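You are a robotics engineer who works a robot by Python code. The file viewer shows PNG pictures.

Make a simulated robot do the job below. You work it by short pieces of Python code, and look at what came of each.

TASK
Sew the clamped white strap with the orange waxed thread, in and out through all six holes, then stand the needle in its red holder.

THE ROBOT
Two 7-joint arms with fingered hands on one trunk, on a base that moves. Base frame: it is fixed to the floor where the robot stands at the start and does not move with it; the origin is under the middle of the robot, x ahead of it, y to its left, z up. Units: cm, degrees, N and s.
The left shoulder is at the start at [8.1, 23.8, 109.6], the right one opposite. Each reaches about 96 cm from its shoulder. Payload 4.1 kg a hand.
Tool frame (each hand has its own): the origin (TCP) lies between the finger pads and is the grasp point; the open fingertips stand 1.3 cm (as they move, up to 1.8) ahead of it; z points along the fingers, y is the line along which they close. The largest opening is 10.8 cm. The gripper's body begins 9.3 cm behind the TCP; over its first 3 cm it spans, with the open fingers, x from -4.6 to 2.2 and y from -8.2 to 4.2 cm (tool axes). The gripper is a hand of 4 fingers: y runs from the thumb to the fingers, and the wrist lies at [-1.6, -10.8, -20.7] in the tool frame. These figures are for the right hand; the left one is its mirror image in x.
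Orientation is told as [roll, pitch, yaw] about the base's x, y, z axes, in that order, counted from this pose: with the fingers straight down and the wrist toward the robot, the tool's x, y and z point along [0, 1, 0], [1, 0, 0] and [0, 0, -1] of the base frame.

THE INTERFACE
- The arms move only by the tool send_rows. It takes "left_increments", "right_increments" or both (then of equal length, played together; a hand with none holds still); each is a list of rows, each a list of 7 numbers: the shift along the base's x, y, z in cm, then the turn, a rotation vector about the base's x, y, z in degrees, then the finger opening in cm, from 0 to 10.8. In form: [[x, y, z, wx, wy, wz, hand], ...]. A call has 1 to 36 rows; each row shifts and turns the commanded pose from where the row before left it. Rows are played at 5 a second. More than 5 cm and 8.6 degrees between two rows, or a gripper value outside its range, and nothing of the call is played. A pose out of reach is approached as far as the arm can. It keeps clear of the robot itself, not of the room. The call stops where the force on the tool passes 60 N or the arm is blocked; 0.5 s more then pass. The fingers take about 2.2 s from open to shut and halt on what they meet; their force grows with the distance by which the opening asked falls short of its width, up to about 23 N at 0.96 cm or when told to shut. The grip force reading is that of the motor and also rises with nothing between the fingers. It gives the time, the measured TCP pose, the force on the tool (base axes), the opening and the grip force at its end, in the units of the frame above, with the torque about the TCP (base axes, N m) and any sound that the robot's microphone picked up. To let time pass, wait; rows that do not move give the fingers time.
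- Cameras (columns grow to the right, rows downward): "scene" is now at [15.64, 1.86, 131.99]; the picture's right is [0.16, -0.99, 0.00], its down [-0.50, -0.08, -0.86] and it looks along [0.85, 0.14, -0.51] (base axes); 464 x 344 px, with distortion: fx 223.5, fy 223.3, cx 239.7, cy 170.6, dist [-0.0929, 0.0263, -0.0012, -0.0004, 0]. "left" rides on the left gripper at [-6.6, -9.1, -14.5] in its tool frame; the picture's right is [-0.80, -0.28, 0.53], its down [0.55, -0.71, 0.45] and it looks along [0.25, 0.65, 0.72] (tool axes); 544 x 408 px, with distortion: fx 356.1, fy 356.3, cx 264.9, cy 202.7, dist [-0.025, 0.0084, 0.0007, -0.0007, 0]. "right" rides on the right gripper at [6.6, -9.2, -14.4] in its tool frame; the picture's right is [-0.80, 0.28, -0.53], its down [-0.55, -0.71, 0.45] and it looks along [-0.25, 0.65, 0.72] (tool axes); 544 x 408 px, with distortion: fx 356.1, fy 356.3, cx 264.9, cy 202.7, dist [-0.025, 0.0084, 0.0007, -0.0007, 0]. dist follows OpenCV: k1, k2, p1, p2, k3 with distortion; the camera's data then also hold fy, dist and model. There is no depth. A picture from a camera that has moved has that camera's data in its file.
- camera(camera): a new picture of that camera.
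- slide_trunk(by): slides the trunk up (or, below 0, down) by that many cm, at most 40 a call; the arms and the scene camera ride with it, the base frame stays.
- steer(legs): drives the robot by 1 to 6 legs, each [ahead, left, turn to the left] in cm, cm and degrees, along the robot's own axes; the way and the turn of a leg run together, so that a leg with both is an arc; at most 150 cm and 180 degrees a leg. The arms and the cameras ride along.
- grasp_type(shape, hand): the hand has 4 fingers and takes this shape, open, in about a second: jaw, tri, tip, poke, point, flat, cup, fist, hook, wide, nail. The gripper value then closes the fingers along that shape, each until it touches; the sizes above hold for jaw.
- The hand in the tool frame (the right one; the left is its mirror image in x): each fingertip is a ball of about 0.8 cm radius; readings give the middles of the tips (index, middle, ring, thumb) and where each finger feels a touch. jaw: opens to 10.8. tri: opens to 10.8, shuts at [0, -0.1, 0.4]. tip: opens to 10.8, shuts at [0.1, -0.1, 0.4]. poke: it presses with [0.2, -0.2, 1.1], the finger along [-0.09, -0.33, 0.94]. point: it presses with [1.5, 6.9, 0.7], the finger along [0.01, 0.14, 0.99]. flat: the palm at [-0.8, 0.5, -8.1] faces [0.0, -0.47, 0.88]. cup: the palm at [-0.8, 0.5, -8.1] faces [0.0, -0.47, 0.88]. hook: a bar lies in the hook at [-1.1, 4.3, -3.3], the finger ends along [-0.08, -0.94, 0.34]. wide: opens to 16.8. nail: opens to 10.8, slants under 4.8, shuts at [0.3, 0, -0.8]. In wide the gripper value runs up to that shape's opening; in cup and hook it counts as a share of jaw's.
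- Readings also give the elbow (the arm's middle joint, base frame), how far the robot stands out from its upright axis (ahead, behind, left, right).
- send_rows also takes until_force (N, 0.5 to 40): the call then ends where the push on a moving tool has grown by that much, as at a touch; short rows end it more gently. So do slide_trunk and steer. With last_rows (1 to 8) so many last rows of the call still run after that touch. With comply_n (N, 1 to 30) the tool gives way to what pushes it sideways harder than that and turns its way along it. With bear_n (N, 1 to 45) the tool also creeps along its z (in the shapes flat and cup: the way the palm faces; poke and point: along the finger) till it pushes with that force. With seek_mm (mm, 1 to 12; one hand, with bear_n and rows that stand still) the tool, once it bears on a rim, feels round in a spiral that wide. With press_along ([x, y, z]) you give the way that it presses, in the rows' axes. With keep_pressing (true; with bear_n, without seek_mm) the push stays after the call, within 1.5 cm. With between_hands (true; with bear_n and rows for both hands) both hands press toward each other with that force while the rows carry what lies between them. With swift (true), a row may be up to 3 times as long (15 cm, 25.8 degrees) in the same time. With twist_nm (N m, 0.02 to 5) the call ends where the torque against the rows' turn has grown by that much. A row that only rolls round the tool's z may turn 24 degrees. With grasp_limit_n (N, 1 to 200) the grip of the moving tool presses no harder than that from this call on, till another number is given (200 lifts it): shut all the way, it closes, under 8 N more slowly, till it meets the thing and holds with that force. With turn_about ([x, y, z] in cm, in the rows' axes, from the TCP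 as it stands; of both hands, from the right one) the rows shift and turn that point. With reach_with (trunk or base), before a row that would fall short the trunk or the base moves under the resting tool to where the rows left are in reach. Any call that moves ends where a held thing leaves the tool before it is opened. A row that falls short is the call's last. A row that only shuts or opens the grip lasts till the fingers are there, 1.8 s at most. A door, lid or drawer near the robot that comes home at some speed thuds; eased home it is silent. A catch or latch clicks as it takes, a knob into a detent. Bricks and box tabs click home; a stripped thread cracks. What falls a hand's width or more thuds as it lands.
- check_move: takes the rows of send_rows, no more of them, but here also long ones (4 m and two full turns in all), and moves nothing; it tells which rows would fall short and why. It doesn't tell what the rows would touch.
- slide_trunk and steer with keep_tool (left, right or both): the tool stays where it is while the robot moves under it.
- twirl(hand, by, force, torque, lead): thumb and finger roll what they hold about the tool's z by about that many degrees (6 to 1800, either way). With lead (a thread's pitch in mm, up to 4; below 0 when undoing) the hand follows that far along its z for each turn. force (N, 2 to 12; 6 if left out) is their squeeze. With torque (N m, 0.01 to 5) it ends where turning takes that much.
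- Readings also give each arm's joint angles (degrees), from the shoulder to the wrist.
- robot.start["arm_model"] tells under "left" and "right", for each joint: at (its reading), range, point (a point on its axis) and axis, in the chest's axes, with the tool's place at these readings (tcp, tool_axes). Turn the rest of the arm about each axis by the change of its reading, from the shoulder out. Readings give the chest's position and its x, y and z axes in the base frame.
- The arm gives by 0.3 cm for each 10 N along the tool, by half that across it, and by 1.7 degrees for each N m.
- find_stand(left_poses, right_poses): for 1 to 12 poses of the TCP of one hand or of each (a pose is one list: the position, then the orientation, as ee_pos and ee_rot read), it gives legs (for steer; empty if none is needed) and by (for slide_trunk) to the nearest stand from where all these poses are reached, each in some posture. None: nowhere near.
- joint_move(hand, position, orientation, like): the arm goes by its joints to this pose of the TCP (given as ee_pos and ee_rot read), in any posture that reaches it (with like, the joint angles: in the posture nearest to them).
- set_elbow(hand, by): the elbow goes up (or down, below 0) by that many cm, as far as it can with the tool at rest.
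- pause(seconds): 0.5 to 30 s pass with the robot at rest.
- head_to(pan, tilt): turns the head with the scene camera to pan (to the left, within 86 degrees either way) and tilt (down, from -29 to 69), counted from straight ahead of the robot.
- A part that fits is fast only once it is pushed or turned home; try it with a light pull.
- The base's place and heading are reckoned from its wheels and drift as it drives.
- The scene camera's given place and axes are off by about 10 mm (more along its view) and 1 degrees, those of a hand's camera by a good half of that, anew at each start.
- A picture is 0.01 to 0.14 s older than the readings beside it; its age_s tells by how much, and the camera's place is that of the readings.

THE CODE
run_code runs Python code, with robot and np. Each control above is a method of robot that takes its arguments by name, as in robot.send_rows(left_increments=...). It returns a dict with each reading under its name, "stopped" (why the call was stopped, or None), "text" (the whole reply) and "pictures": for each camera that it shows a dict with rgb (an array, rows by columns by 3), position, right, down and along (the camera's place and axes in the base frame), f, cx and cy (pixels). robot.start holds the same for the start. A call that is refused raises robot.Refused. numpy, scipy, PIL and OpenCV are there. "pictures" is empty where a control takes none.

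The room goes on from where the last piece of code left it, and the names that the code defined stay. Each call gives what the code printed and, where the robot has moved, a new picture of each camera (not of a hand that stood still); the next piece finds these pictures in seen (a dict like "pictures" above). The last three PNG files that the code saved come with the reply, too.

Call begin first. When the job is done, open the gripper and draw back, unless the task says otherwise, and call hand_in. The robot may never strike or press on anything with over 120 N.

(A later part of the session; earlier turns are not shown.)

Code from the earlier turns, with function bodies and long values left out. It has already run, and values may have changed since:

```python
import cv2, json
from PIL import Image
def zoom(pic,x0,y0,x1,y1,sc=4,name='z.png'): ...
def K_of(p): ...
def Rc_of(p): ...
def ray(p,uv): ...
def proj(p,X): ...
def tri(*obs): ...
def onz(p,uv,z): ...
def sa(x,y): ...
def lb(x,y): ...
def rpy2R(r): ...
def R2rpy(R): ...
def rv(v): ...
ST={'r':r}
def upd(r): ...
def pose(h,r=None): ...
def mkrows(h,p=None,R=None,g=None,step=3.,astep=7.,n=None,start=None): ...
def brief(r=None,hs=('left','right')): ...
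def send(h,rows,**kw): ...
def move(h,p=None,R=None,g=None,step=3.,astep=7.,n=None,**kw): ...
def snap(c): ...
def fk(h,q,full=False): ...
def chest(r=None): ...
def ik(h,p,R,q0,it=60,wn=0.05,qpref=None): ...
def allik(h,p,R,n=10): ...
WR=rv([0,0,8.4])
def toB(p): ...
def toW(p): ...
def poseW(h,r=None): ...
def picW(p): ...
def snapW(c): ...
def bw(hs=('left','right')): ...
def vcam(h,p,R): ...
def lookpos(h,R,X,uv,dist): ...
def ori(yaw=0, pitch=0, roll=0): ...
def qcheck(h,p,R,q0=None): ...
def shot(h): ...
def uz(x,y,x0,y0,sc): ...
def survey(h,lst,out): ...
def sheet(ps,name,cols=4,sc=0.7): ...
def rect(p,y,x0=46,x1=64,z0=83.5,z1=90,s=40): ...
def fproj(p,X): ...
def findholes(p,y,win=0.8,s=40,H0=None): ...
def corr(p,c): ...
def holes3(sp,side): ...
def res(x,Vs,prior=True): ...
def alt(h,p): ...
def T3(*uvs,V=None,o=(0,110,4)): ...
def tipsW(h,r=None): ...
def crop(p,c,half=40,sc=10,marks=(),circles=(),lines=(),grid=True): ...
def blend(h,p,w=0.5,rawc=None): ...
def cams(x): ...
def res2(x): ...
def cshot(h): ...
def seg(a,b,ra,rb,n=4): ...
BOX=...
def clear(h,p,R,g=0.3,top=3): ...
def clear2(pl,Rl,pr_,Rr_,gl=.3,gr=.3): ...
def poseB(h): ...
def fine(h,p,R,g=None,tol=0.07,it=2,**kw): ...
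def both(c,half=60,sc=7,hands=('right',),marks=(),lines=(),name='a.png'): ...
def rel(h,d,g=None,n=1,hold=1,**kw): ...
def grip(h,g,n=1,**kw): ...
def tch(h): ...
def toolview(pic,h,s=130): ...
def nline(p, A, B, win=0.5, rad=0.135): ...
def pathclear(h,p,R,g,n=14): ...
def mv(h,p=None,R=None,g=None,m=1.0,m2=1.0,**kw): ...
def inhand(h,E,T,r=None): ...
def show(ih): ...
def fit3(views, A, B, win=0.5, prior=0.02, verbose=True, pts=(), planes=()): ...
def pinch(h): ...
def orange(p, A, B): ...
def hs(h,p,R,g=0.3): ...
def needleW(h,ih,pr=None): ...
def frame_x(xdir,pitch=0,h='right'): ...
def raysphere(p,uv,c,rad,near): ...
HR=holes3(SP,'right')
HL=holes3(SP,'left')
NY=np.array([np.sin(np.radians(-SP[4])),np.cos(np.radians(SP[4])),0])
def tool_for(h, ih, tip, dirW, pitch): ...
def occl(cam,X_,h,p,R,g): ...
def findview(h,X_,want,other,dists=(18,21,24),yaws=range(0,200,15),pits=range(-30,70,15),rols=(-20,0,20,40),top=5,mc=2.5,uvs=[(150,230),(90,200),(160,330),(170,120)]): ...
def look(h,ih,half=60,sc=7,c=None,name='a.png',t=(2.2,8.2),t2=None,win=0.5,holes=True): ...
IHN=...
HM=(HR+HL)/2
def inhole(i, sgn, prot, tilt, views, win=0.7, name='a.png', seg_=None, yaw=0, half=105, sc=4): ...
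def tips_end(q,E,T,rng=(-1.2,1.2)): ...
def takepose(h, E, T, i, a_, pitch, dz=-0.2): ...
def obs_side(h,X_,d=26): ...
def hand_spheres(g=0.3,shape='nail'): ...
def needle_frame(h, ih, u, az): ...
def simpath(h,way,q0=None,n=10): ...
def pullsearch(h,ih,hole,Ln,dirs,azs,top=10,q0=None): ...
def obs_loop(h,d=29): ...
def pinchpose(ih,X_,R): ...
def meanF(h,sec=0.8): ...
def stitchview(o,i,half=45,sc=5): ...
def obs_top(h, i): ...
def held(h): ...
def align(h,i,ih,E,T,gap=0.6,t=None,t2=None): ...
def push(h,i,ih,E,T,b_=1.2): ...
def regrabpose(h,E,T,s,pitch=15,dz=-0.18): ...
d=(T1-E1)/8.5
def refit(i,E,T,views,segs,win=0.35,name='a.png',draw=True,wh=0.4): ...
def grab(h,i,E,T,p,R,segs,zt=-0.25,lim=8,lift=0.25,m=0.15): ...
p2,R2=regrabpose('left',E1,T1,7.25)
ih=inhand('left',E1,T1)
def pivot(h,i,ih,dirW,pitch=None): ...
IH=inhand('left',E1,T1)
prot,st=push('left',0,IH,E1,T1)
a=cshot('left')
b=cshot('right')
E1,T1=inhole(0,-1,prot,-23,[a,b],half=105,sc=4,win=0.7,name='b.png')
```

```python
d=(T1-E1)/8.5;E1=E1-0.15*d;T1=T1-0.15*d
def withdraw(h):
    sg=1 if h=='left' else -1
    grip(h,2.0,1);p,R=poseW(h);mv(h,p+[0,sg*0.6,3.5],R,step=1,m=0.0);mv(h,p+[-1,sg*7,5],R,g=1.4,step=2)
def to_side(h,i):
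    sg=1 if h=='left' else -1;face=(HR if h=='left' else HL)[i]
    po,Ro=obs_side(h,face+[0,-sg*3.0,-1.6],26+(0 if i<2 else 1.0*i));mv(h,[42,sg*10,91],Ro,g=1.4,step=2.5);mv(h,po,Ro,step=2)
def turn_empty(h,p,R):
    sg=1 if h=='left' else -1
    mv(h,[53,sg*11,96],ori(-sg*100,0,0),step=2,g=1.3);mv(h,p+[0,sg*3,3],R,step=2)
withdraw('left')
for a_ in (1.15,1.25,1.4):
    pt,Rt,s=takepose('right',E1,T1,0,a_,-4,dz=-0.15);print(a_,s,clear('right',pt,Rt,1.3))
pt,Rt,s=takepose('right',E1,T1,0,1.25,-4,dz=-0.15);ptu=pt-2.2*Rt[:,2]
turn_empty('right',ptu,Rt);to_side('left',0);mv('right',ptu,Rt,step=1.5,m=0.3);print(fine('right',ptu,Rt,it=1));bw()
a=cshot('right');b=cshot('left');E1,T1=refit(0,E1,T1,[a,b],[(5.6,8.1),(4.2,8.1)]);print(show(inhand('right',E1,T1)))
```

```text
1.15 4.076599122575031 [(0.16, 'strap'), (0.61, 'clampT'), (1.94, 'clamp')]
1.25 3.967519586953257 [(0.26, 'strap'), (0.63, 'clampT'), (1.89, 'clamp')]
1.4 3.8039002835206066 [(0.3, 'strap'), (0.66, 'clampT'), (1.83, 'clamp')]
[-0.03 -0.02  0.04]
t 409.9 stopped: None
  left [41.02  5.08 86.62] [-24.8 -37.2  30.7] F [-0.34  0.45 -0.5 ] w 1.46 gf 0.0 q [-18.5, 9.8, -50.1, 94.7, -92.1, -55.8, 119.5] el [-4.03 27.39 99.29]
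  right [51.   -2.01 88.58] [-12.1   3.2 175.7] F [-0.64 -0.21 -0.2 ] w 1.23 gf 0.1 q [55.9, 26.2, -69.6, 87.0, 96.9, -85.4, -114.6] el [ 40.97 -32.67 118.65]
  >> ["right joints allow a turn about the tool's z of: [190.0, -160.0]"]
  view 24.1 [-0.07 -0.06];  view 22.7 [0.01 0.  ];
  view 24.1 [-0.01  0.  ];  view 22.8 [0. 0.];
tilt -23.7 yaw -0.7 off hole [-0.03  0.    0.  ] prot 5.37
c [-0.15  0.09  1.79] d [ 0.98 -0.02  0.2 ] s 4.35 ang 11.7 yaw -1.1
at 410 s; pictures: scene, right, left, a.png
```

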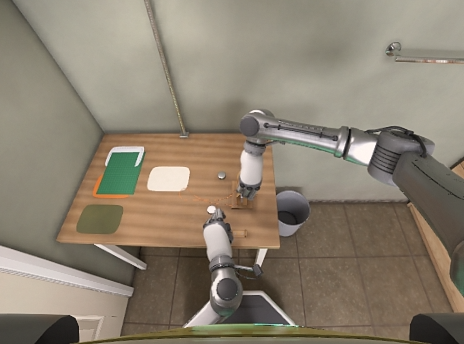

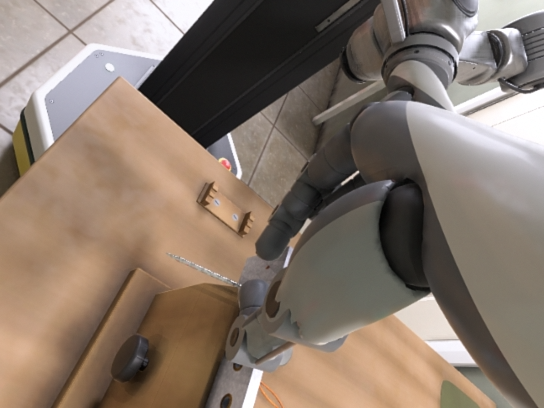

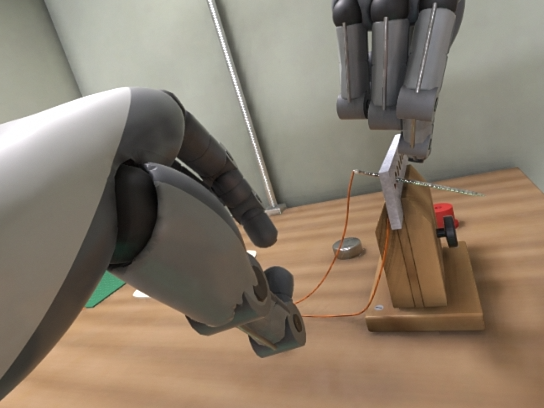

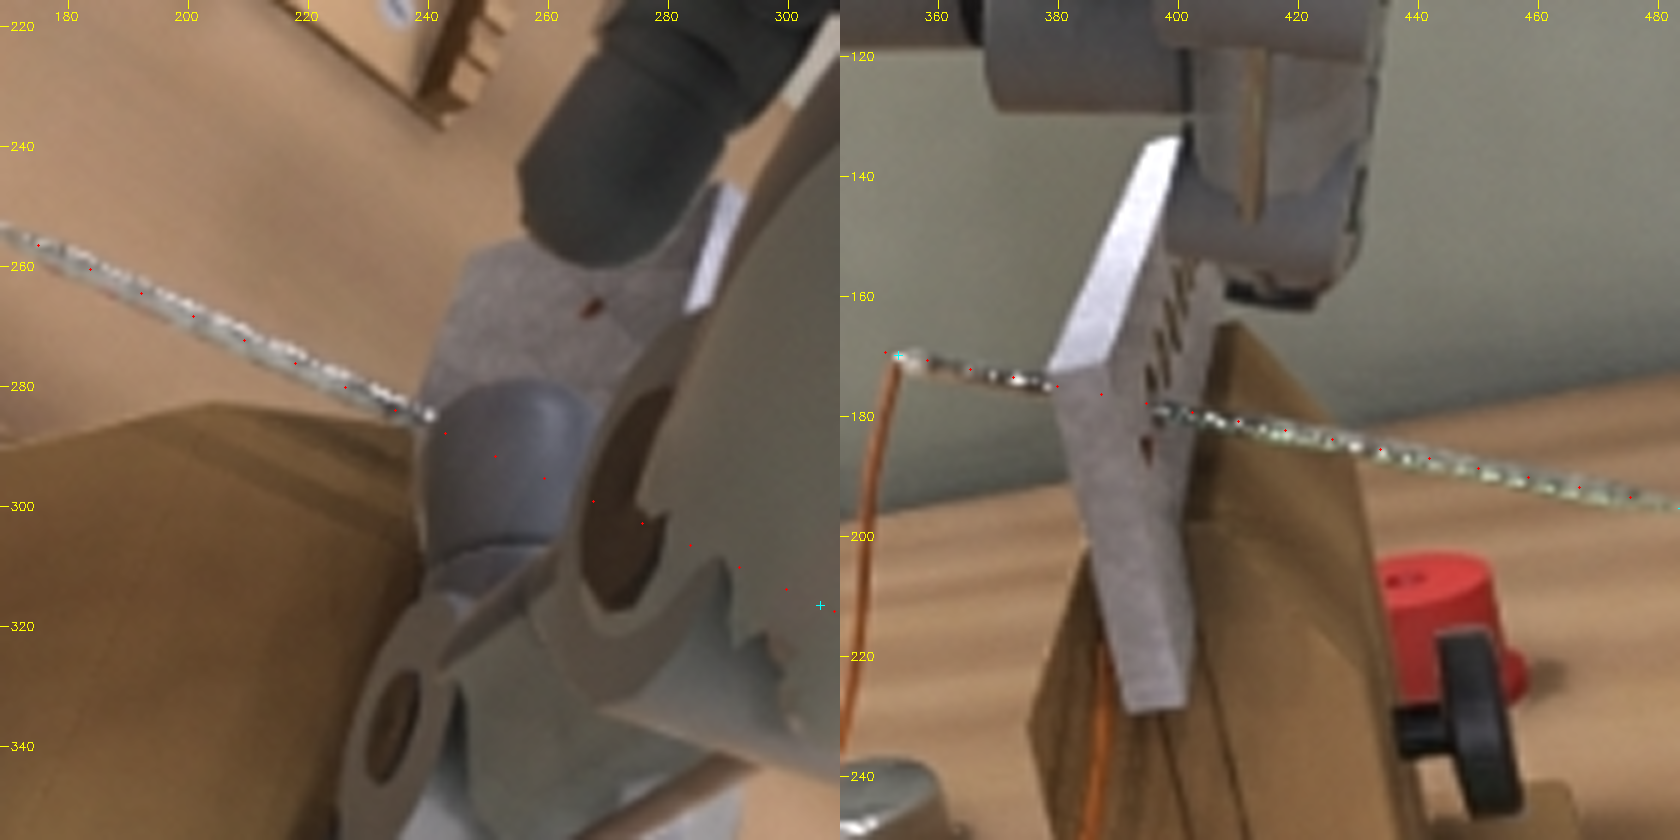

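```python
pt,Rt,s=takepose('right',E1,T1,0,1.25,-4,dz=-0.13)
E1,T1,ih=grab('right',0,E1,T1,pt,Rt,[(5.7,8.1),(5.7,8.1)],zt=-0.23)
a=cshot('right');b=cshot('left');E1,T1=refit(0,E1,T1,[a,b],[(5.7,8.1),(5.7,8.1)],win=0.5,draw=False);IH=inhand('right',E1,T1);print(show(IH))
d=(T1-E1)/8.5;rel('right',d*4.2,n=10,hold=1,until_force=2.5);held('right');tch('right')
IH,E1,T1,a,b=look('right',IH,half=105,sc=4,c=HR[0]+[0,-3,-1],t=(5.7,8.1),t2=(0.6,2.2),holes=False,name='b.png')
BOX['rail']=([80,-120,95],[95,-45,125])
o=pullsearch('right',IH,HR[0],71,[(ux,uz_) for ux in (-0.3,-0.1,0.1,0.25) for uz_ in (0.15,0.3,0.45)],(0,30,60,90),8)
```

```text
view 25.8 [-0.02  0.  ];  view 21.1 [0. 0.];
  view 25.8 [-0.01  0.  ];  view 21.1 [0. 0.];
tilt -23.8 yaw -0.9 off hole [-0.03  0.    0.01] prot 5.38
c [ 0.26  0.02 -0.16] d [ 0.98 -0.01  0.19] s 3.92 ang 11.2 yaw -0.8
  view 26.7 [-0.02  0.  ];  view 21.9 [0. 0.];
  view 26.7 [-0.01  0.  ];  view 21.9 [0. 0.];
tilt -23.8 yaw -1.1 off hole [-0.03  0.    0.02] prot 5.38
c [ 0.26  0.05 -0.17] d [ 0.98 -0.01  0.19] s 3.98 ang 11.2 yaw -0.7
right tips [0.4, 0.63, -0.86] [0.29, -0.45, -0.84] touch [[0.24, 0.13, -0.21], None, None, [0.13, 0.03, -0.15]] w 0.0 gf 4.0 F [-0.03  0.51  2.  ] mean [0.18 0.   0.27]
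right tips [0.31, 0.65, -0.72] [0.29, -0.45, -0.84] touch [[0.16, 0.09, -0.18], None, None, [-0.06, -0.03, -0.11]] w 0.0 gf 3.9 F [ 0.17 -0.93 -1.8 ] mean None
  view 25.8 [-0.27 -0.32];  view 22.1 [0.13 0.29];
  view 25.8 [-0.04  0.01];  view 22.2 [-0.01  0.  ];
tilt -20.0 yaw -2.8 off hole [-0.11  0.    0.02] prot 5.37
c [ 0.24  0.06 -0.02] d [0.99 0.01 0.13] s 4.06 ang 7.4 yaw 0.7
right tips [0.31, 0.65, -0.72] [0.29, -0.45, -0.84] touch [[0.1, 0.21, -0.15], None, None, [0.1, -0.04, -0.14]] w 0.0 gf 4.3 F [-0.07  0.21 -0.4 ] mean None
  view 25.9 [-0.11 -0.01];  view 14.8 [0.23 0.  ];
  view 26.0 [-0.05  0.01];  view 14.8 [ 0.04 -0.06];
c [0.22 0.19 0.02] d [0.98 0.03 0.2 ] s 4.06 ang 11.3 yaw 1.8 tip [50.36 -9.36 83.8 ] dir [-0.08 -0.91 -0.41]
(-0.3, 0.15, 0, array([ 30., -67.,  98.]), (26, np.float64(0.0), 61, (10.24, 'strap'), array([  53.,   94.,  -95.,  103.,   98.,  -86., -141.])))
(-0.1, 0.15, 30, array([ 44., -70.,  98.]), (26, np.float64(0.0), 61, (10.24, 'strap'), array([  53.,   95.,  -93.,  104.,   74.,  -62., -139.])))
(0.1, 0.15, 60, array([ 58., -70.,  98.]), (26, np.float64(0.0), 61, (10.24, 'strap'), array([  46.,   90.,  -92.,   93.,   46.,  -28., -128.])))
(0.25, 0.15, 90, array([ 69., -69.,  98.]), (26, np.float64(0.0), 60, (10.24, 'strap'), array([  18.,   67.,  -47.,   59.,  -11.,    6., -101.])))
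(0.25, 0.3, 60, array([ 69., -66., 109.]), (26, np.float64(0.0), 59, (10.17, 'rail'), array([  62.,   86.,  -93.,   92.,   52.,  -40., -143.])))
(0.25, 0.45, 60, array([ 69., -61., 119.]), (26, np.float64(0.0), 59, (10.24, 'strap'), array([  73.,   91.,  -94.,  106.,   46.,  -55., -140.])))
(0.25, 0.3, 90, array([ 69., -66., 109.]), (25, np.float64(0.0), 61, (10.24, 'strap'), array([ 22.,  82., -55.,  77., -22.,  -6., -86.])))
(0.1, 0.15, 90, array([ 58., -70.,  98.]), (23, np.float64(0.0), 62, (10.24, 'strap'), array([ -3.,  73., -29.,  71., -54.,  -1., -57.])))
at 417 s; pictures: scene, right, a.png, b.png
```

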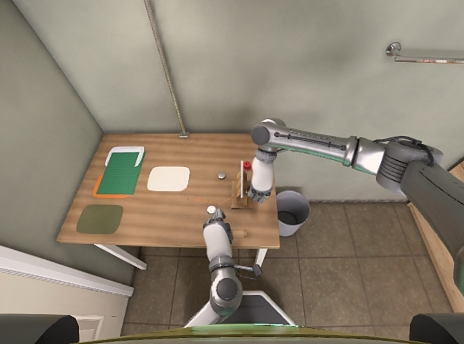

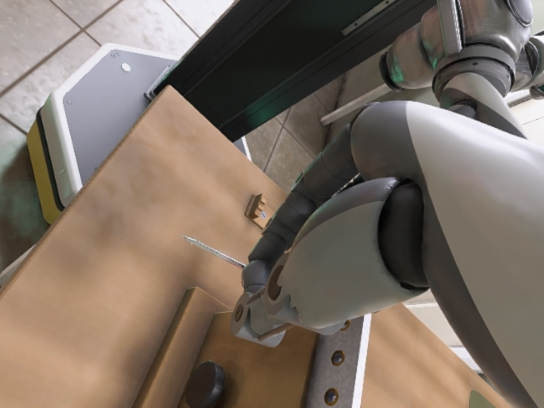

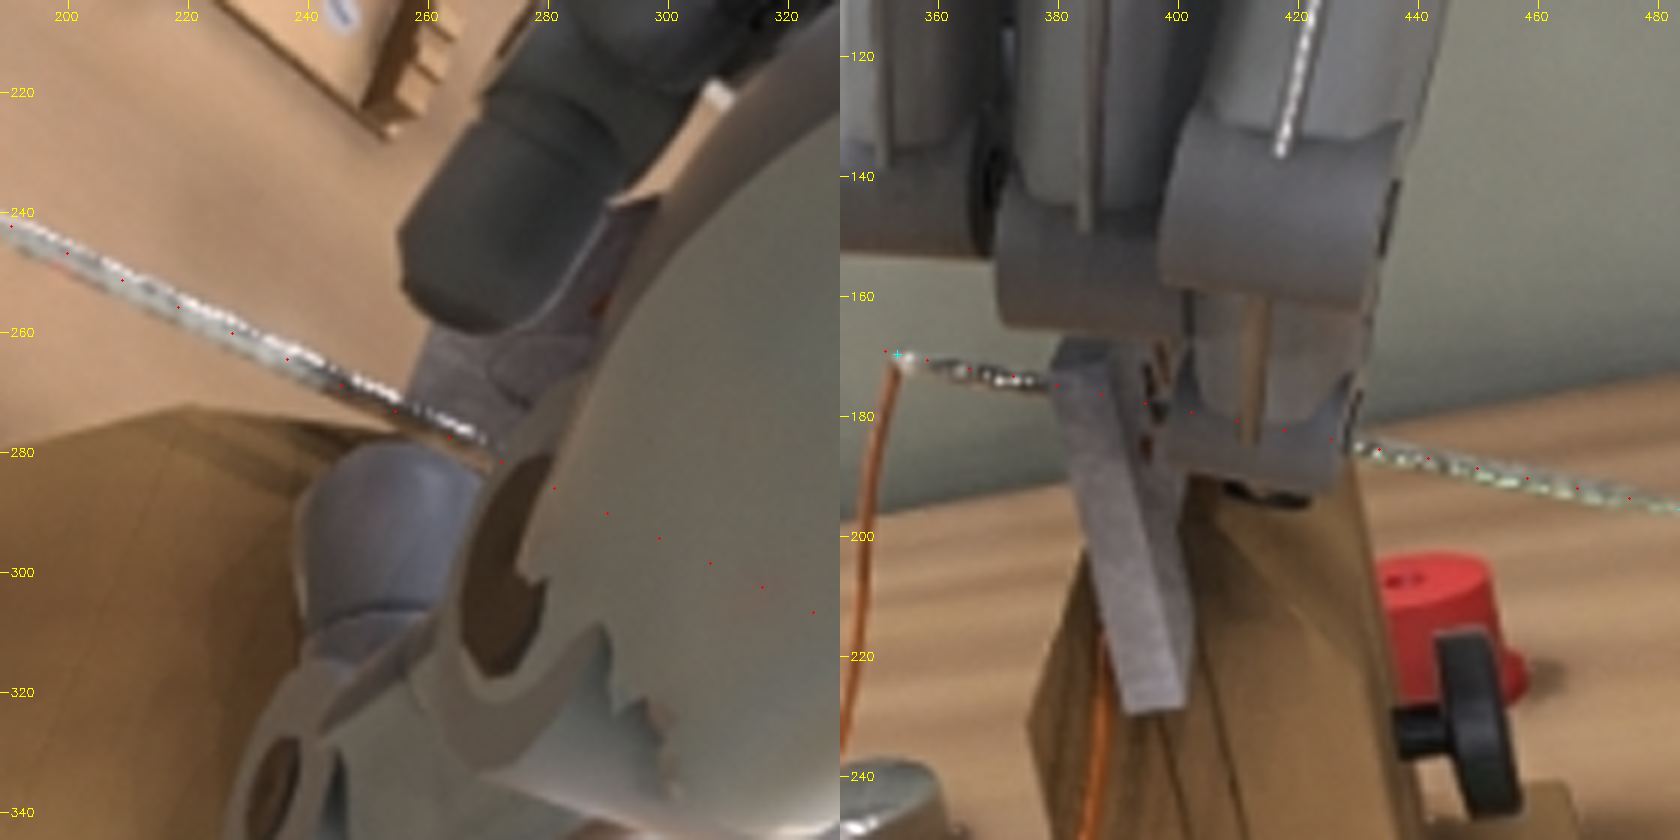

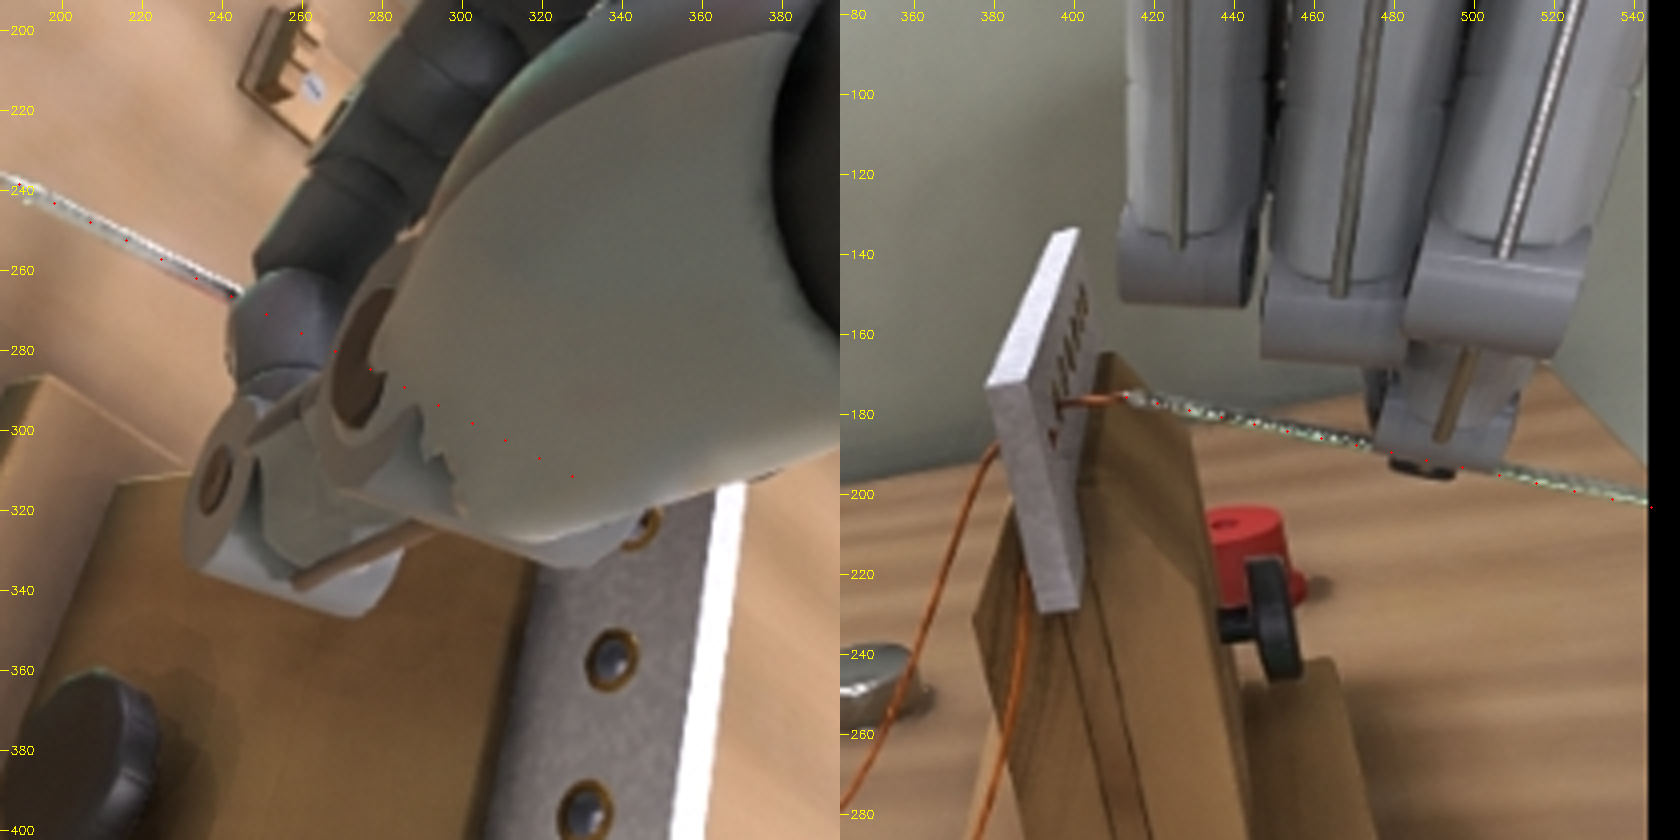

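```python
IH['d']=np.array([0.98,0,0.195]);IH['d']/=np.linalg.norm(IH['d']);IH['c']=np.array([0.24,0.1,-0.08])
po,Ro=obs_loop('left',26);mv('left',[44,14,93],ori(-10,30,-15));mv('left',po,Ro)
R1=needle_frame('right',IH,[0,-1,0.0],10);mv('right',*pinchpose(IH,HR[0]+[0,-14,1],R1),step=1.5,astep=4,m=0.5,until_force=2.5);held('right')
UR=np.array([-0.1,-0.96,0.25]);UR/=np.linalg.norm(UR);RUR=needle_frame('right',IH,UR,25)
mv('right',*pinchpose(IH,HR[0]+35*UR,RUR),step=1.5,astep=4,until_force=2.5);held('right');a0=cshot('left')
mv('right',*pinchpose(IH,HR[0]+50*UR,RUR),step=1.5,until_force=2.5);held('right');tch('right');bw();a=cshot('left')
Image.fromarray(np.hstack([cv2.resize(q['rgb'][60:400,280:544],None,fx=3,fy=3,interpolation=cv2.INTER_CUBIC) for q in (a0,a)])).save('a.png')
```

```text
right tips [0.31, 0.65, -0.72] [0.29, -0.45, -0.84] touch [[0.07, 0.03, -0.26], None, None, [0.07, -0.07, -0.08]] w 0.0 gf 3.5 F [-0.12  0.52  0.2 ] mean None
t 442.2 stopped: None
  left [55.99 11.41 89.27] [ -5.2 -25.1 -42.5] F [0.12 0.79 0.4 ] w 1.46 gf 0.0 q [24.4, 50.1, -66.7, 99.3, -20.0, -9.3, 74.6] el [ 23.05  50.24 113.37]
  right [ 46.23 -48.37  99.85] [  27.4   24.  -179.4] F [-0.12  0.52  0.2 ] w 0.0 gf 3.5 q [54.7, 79.3, -82.4, 123.8, 73.7, -91.0, -106.7] el [ 25.79 -58.26 136.07]
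  >> ["right joints allow a turn about the tool's z of: [100.0, -110.0]"]
at 442 s; pictures: scene, right, left, a.png
```

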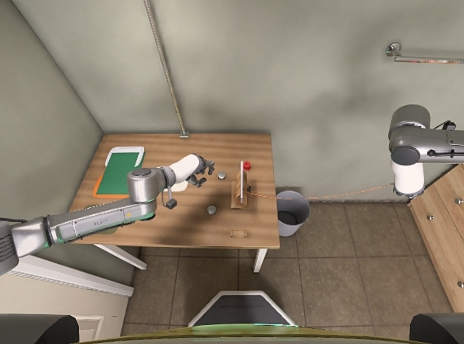

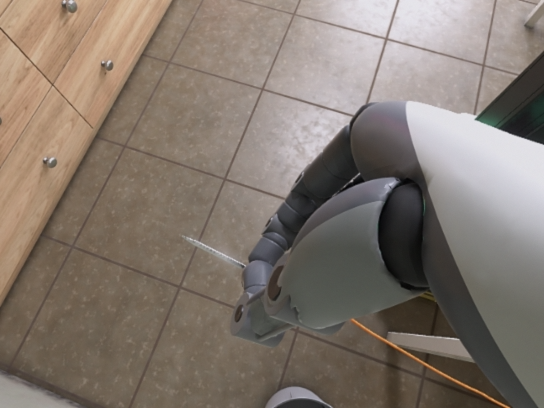

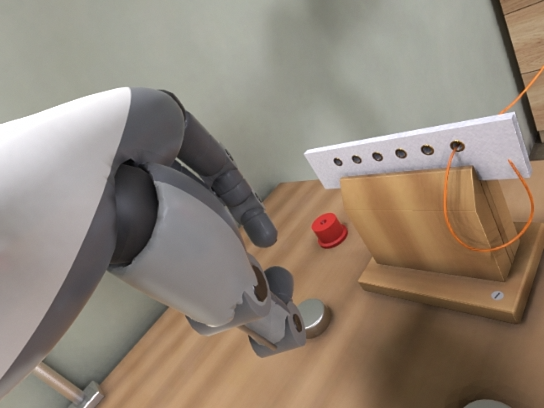

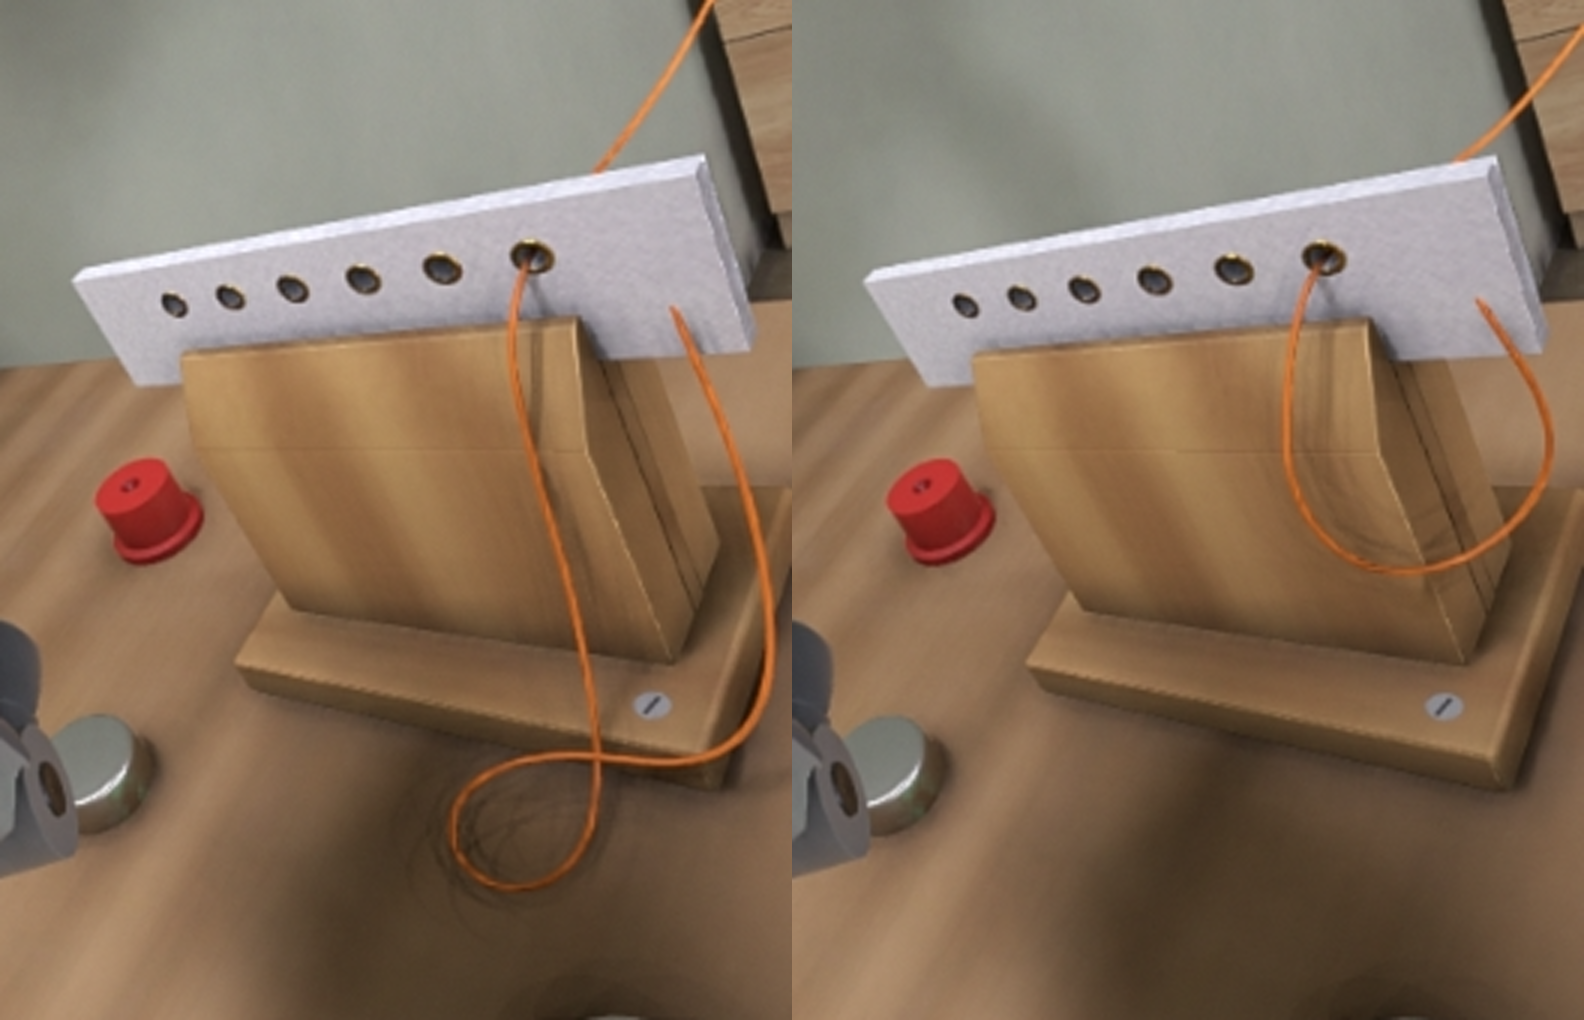

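```python
ims=[]
def stitchview(o,c,half=45,sc=4,txt=''):
    a=cshot(o);im=crop(a,fproj(a,c)[0],half,sc,grid=False);cv2.putText(im,txt,(5,20),0,0.6,(255,255,0),2);return im
mv('right',*pinchpose(IH,HR[0]+55*UR,RUR),step=1.5,until_force=2)
for k in range(12):
    ims.append(stitchview('left',HL[0]+[-0.9,0.8,-1.0],txt='%.1f'%np.linalg.norm(pinch('right')-HR[0])))
    if k==11: break
    r=rel('right',UR*1.0,n=2,hold=1,until_force=1.5);held('right')
    if r['stopped']: break
sheet(ims,'a.png',4,1);print(meanF('right')@UR);tch('right')
```

```text
0.2291481649821929
right tips [0.31, 0.65, -0.72] [0.29, -0.45, -0.84] touch [[0.18, 0.11, -0.25], None, None, [0.09, -0.07, -0.08]] w 0.0 gf 3.9 F [ 0.18 -0.13 -0.3 ] mean [ 0.26 -0.29 -0.1 ]
at 457 s; pictures: scene, right, a.png
```

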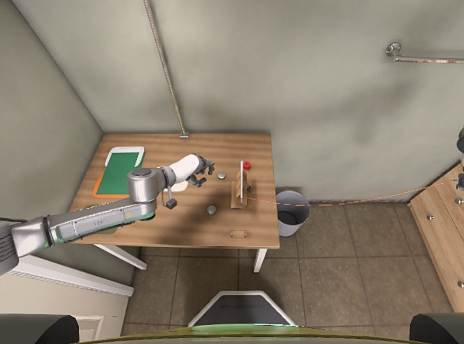

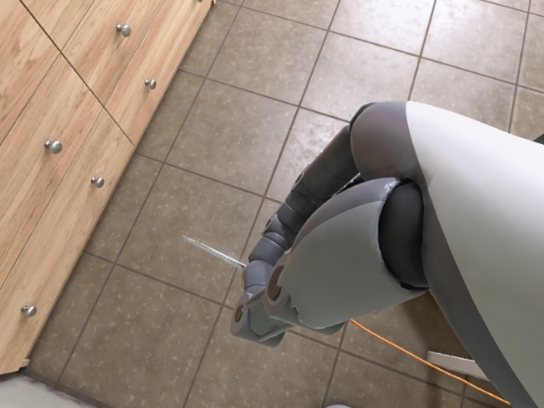

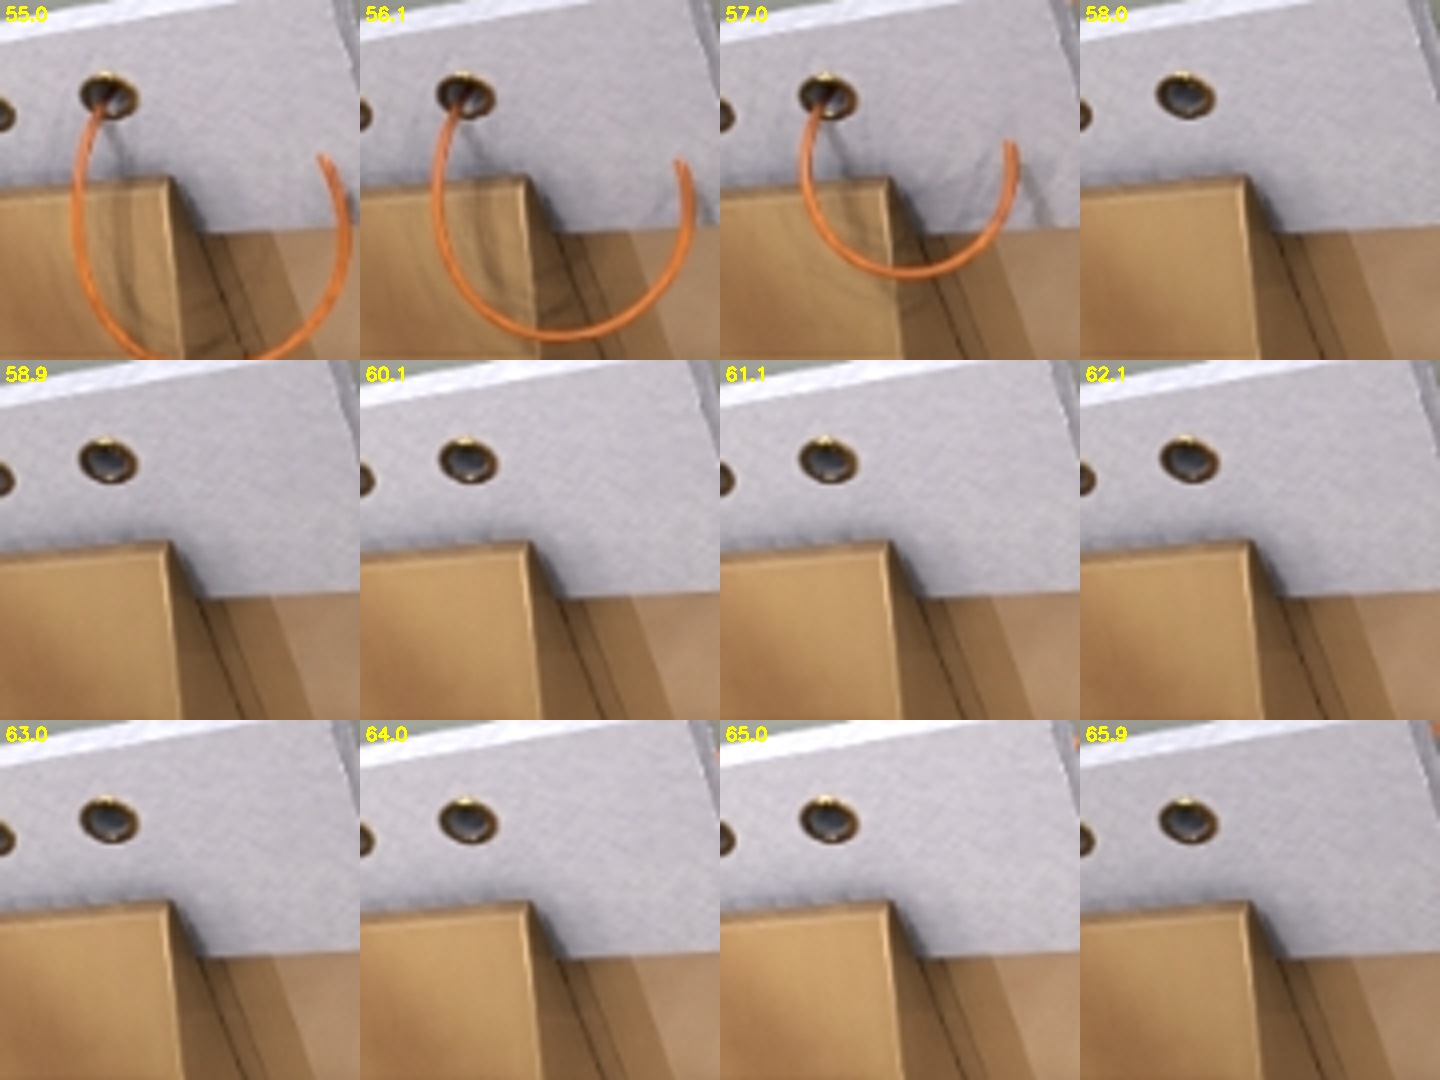

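```python
def mvh(h,p,R,**kw):
    kw.setdefault('step',1.5);kw.setdefault('astep',4);r=mv(h,p,R,**kw);held(h);return r
def turn_loaded(h,i,ih,log=True):
    sg=1 if h=='left' else -1;x=HM[i][0]
    for yaw,pit,y,z in [(170,-12,15,93),(130,-12,13,93),(90,-12,12,93),(45,-8,12,92),(5,5,12,90)]:
        mvh(h,[min(x,54),sg*y,z],ori(-sg*yaw,pit,0))
        if log: print(yaw,ST['r'][h+'_joint angles'],ST['r'][h+'_gripper_force'])
mvh('right',*pinchpose(IH,HR[0]+28*UR,RUR),step=2)
mv('left',[52,16,95],ori(-30,0,-10))
turn_loaded('right',0,IH)
pre=tool_for('right',IH,HR[0]-NY*2.0,NY,20);mvh('right',*pre,step=1.0)
po,Ro=obs_top('left',0);mv('left',po+[0,3,1],Ro);mv('left',po,Ro);bw();tch('right')
IH,E1,T1,a,b=look('right',IH,t=(5.6,8.1))
```

```text
170 [56.8, 43.0, -71.7, 105.4, 91.6, -87.1, -99.7] 3.9
130 [50.9, 45.2, -66.3, 109.5, 85.8, -74.4, -62.5] 3.3
90 [43.4, 46.8, -63.0, 115.4, 67.4, -64.9, -20.3] 3.8
45 [28.4, 42.9, -55.7, 120.6, 34.8, -68.8, 26.0] 3.5
5 [12.2, 29.3, -51.7, 118.5, -7.4, -77.0, 57.6] 3.7
t 482.0 stopped: None
  left [54.23  3.8  92.16] [-22.7  27.9 -26. ] F [ 0.45 -0.37 -0.1 ] w 1.46 gf 0.1 q [81.9, 39.3, -112.7, 102.9, 77.8, -28.6, 70.5] el [ 45.    36.13 135.46]
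  right [50.85 -6.8  87.22] [ 11.3 -19.8  -0.7] F [-0.24 -0.27  0.5 ] w 0.0 gf 3.7 q [2.2, 22.3, -52.2, 107.7, -32.9, -53.8, 73.8] el [ 10.56 -36.52 100.16]
  >> ["left joints allow a turn about the tool's z of: [10.0, -140.0]"]
right tips [0.31, 0.65, -0.72] [0.29, -0.45, -0.84] touch [[0.11, 0.2, -0.04], None, None, [0.1, -0.01, 0.04]] w 0.0 gf 3.7 F [-0.24 -0.27  0.5 ] mean None
  view 23.2 [-0.06 -0.1 ];  view 26.3 [-0.17 -0.34];
  view 23.2 [-0.01  0.  ];  view 26.3 [-0.02  0.01];
c [ 0.23  0.17 -0.07] d [0.97 0.05 0.25] s 4.06 ang 14.8 yaw 3.0 tip [51.31 -2.55 87.22] dir [ 0.08  1.   -0.04]
at 482 s; pictures: scene, right, left, a.png
```

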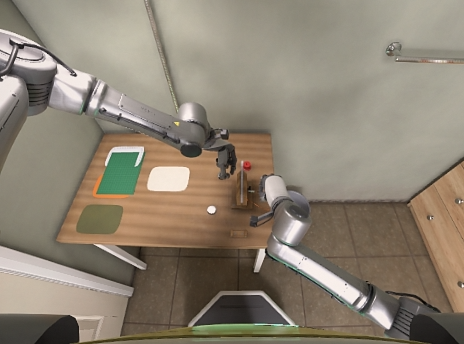

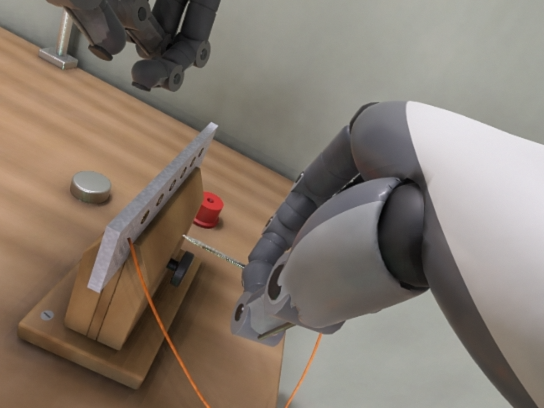

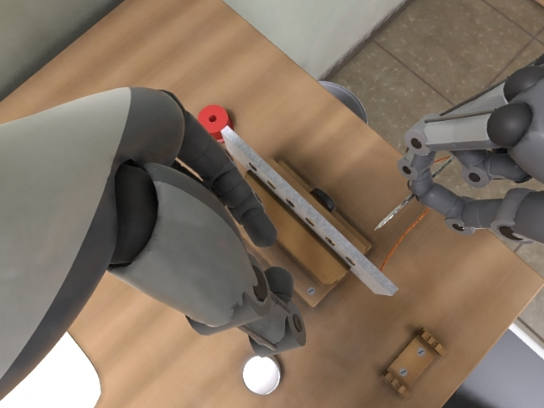

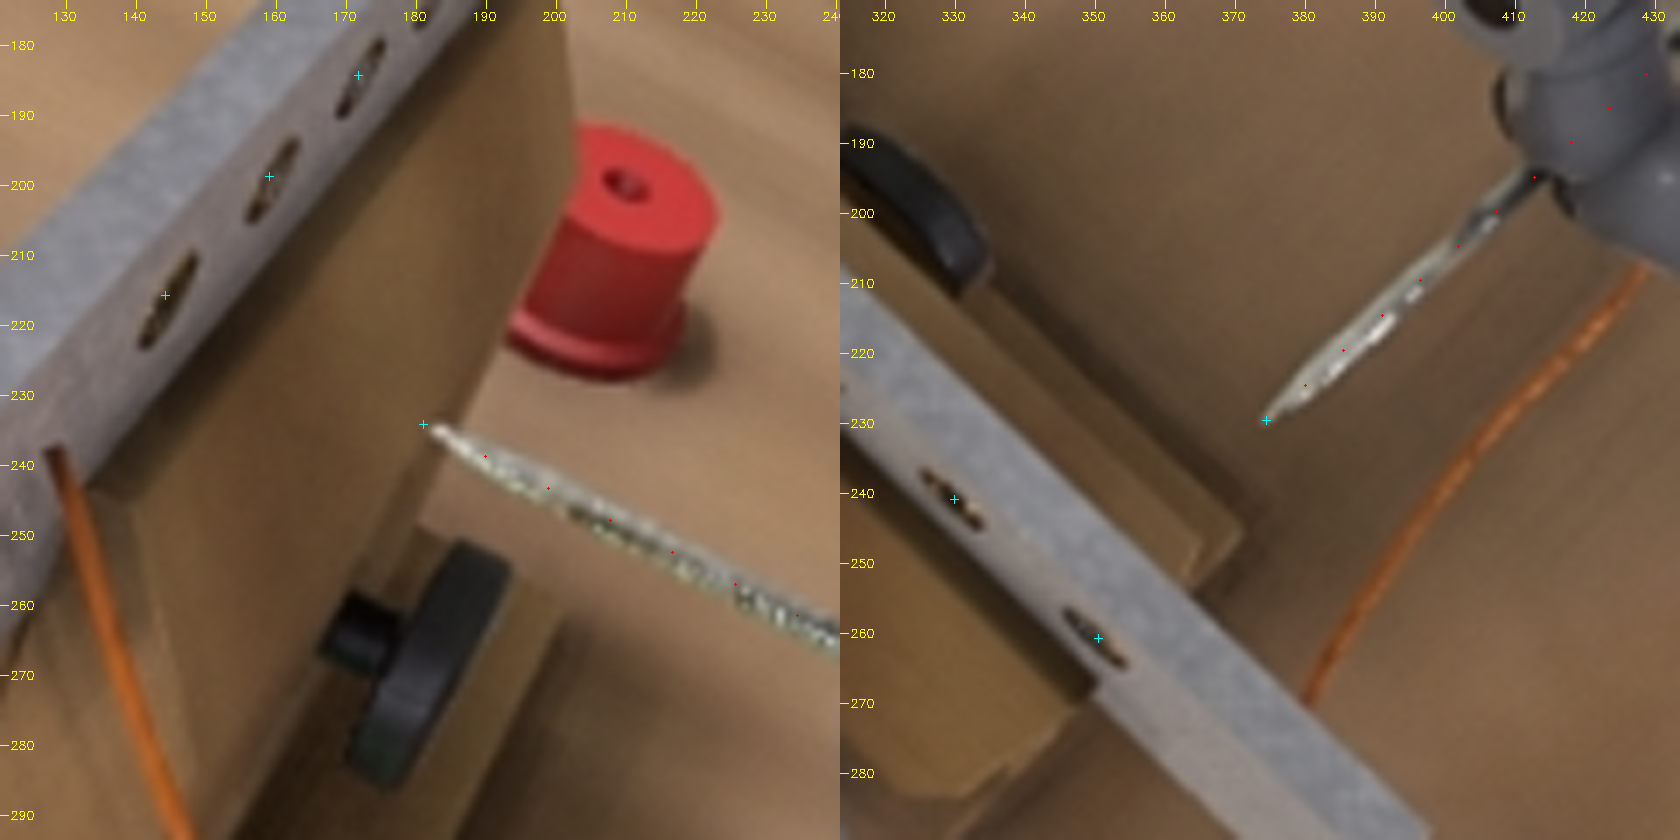

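```python
def align_push(h,i,IH,E1,T1,b_=1.0):
    for k in range(4):
        IH,E1,T1,err=align(h,i,IH,E1,T1)
        if np.hypot(err[0],err[2])<0.085: break
    else: raise Exception('not aligned')
    prot,st=push(h,i,IH,E1,T1,b_)
    o='left' if h=='right' else 'right';a=cshot(h);b=cshot(o);E1,T1=needleW(h,IH)
    sheet([crop(q,fproj(q,HM[i])[0],70,6,lines=[(E1,T1)],marks=[T1]) for q in (a,b)],'b.png',2,1)
    return IH,prot,st
IH,prot,st=align_push('right',0,IH,E1,T1)
```

```text
view 24.3 [0. 0.];  view 26.5 [0.08 0.11];
  view 24.3 [-0.01  0.  ];  view 26.4 [0.01 0.  ];
c [ 0.24  0.15 -0.09] d [0.97 0.04 0.22] s 4.05 ang 13.0 yaw 2.0 tip [51.1  -1.28 87.58] dir [-0.01  1.    0.03]
err [-0.01 -0.09  0.18]
  view 24.7 [0.05 0.06];  view 27.7 [-0.02 -0.1 ];
  view 24.7 [0.01 0.  ];  view 27.8 [0. 0.];
c [ 0.23  0.13 -0.07] d [0.96 0.05 0.27] s 4.05 ang 15.8 yaw 3.0 tip [51.21 -1.14 87.25] dir [ 0.05  1.   -0.04]
err [ 0.1   0.05 -0.16]
  view 25.5 [-0.02 -0.02];  view 26.6 [-0.02  0.01];
  view 25.6 [0. 0.];  view 26.5 [-0.01  0.  ];
c [ 0.23  0.16 -0.06] d [0.96 0.05 0.26] s 4.05 ang 15.0 yaw 2.7 tip [51.06 -1.16 87.45] dir [0.01 1.   0.01]
err [-0.04  0.02  0.05]
right tips [0.31, 0.65, -0.72] [0.29, -0.45, -0.84] touch [[0.21, 0.19, -0.1], None, None, [0.08, 0.03, 0.01]] w 0.0 gf 3.8 F [ 0.3  -0.04 -0.2 ] mean None
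protrusion 2.402940137591507
at 488 s; pictures: scene, right, a.png, b.png
```

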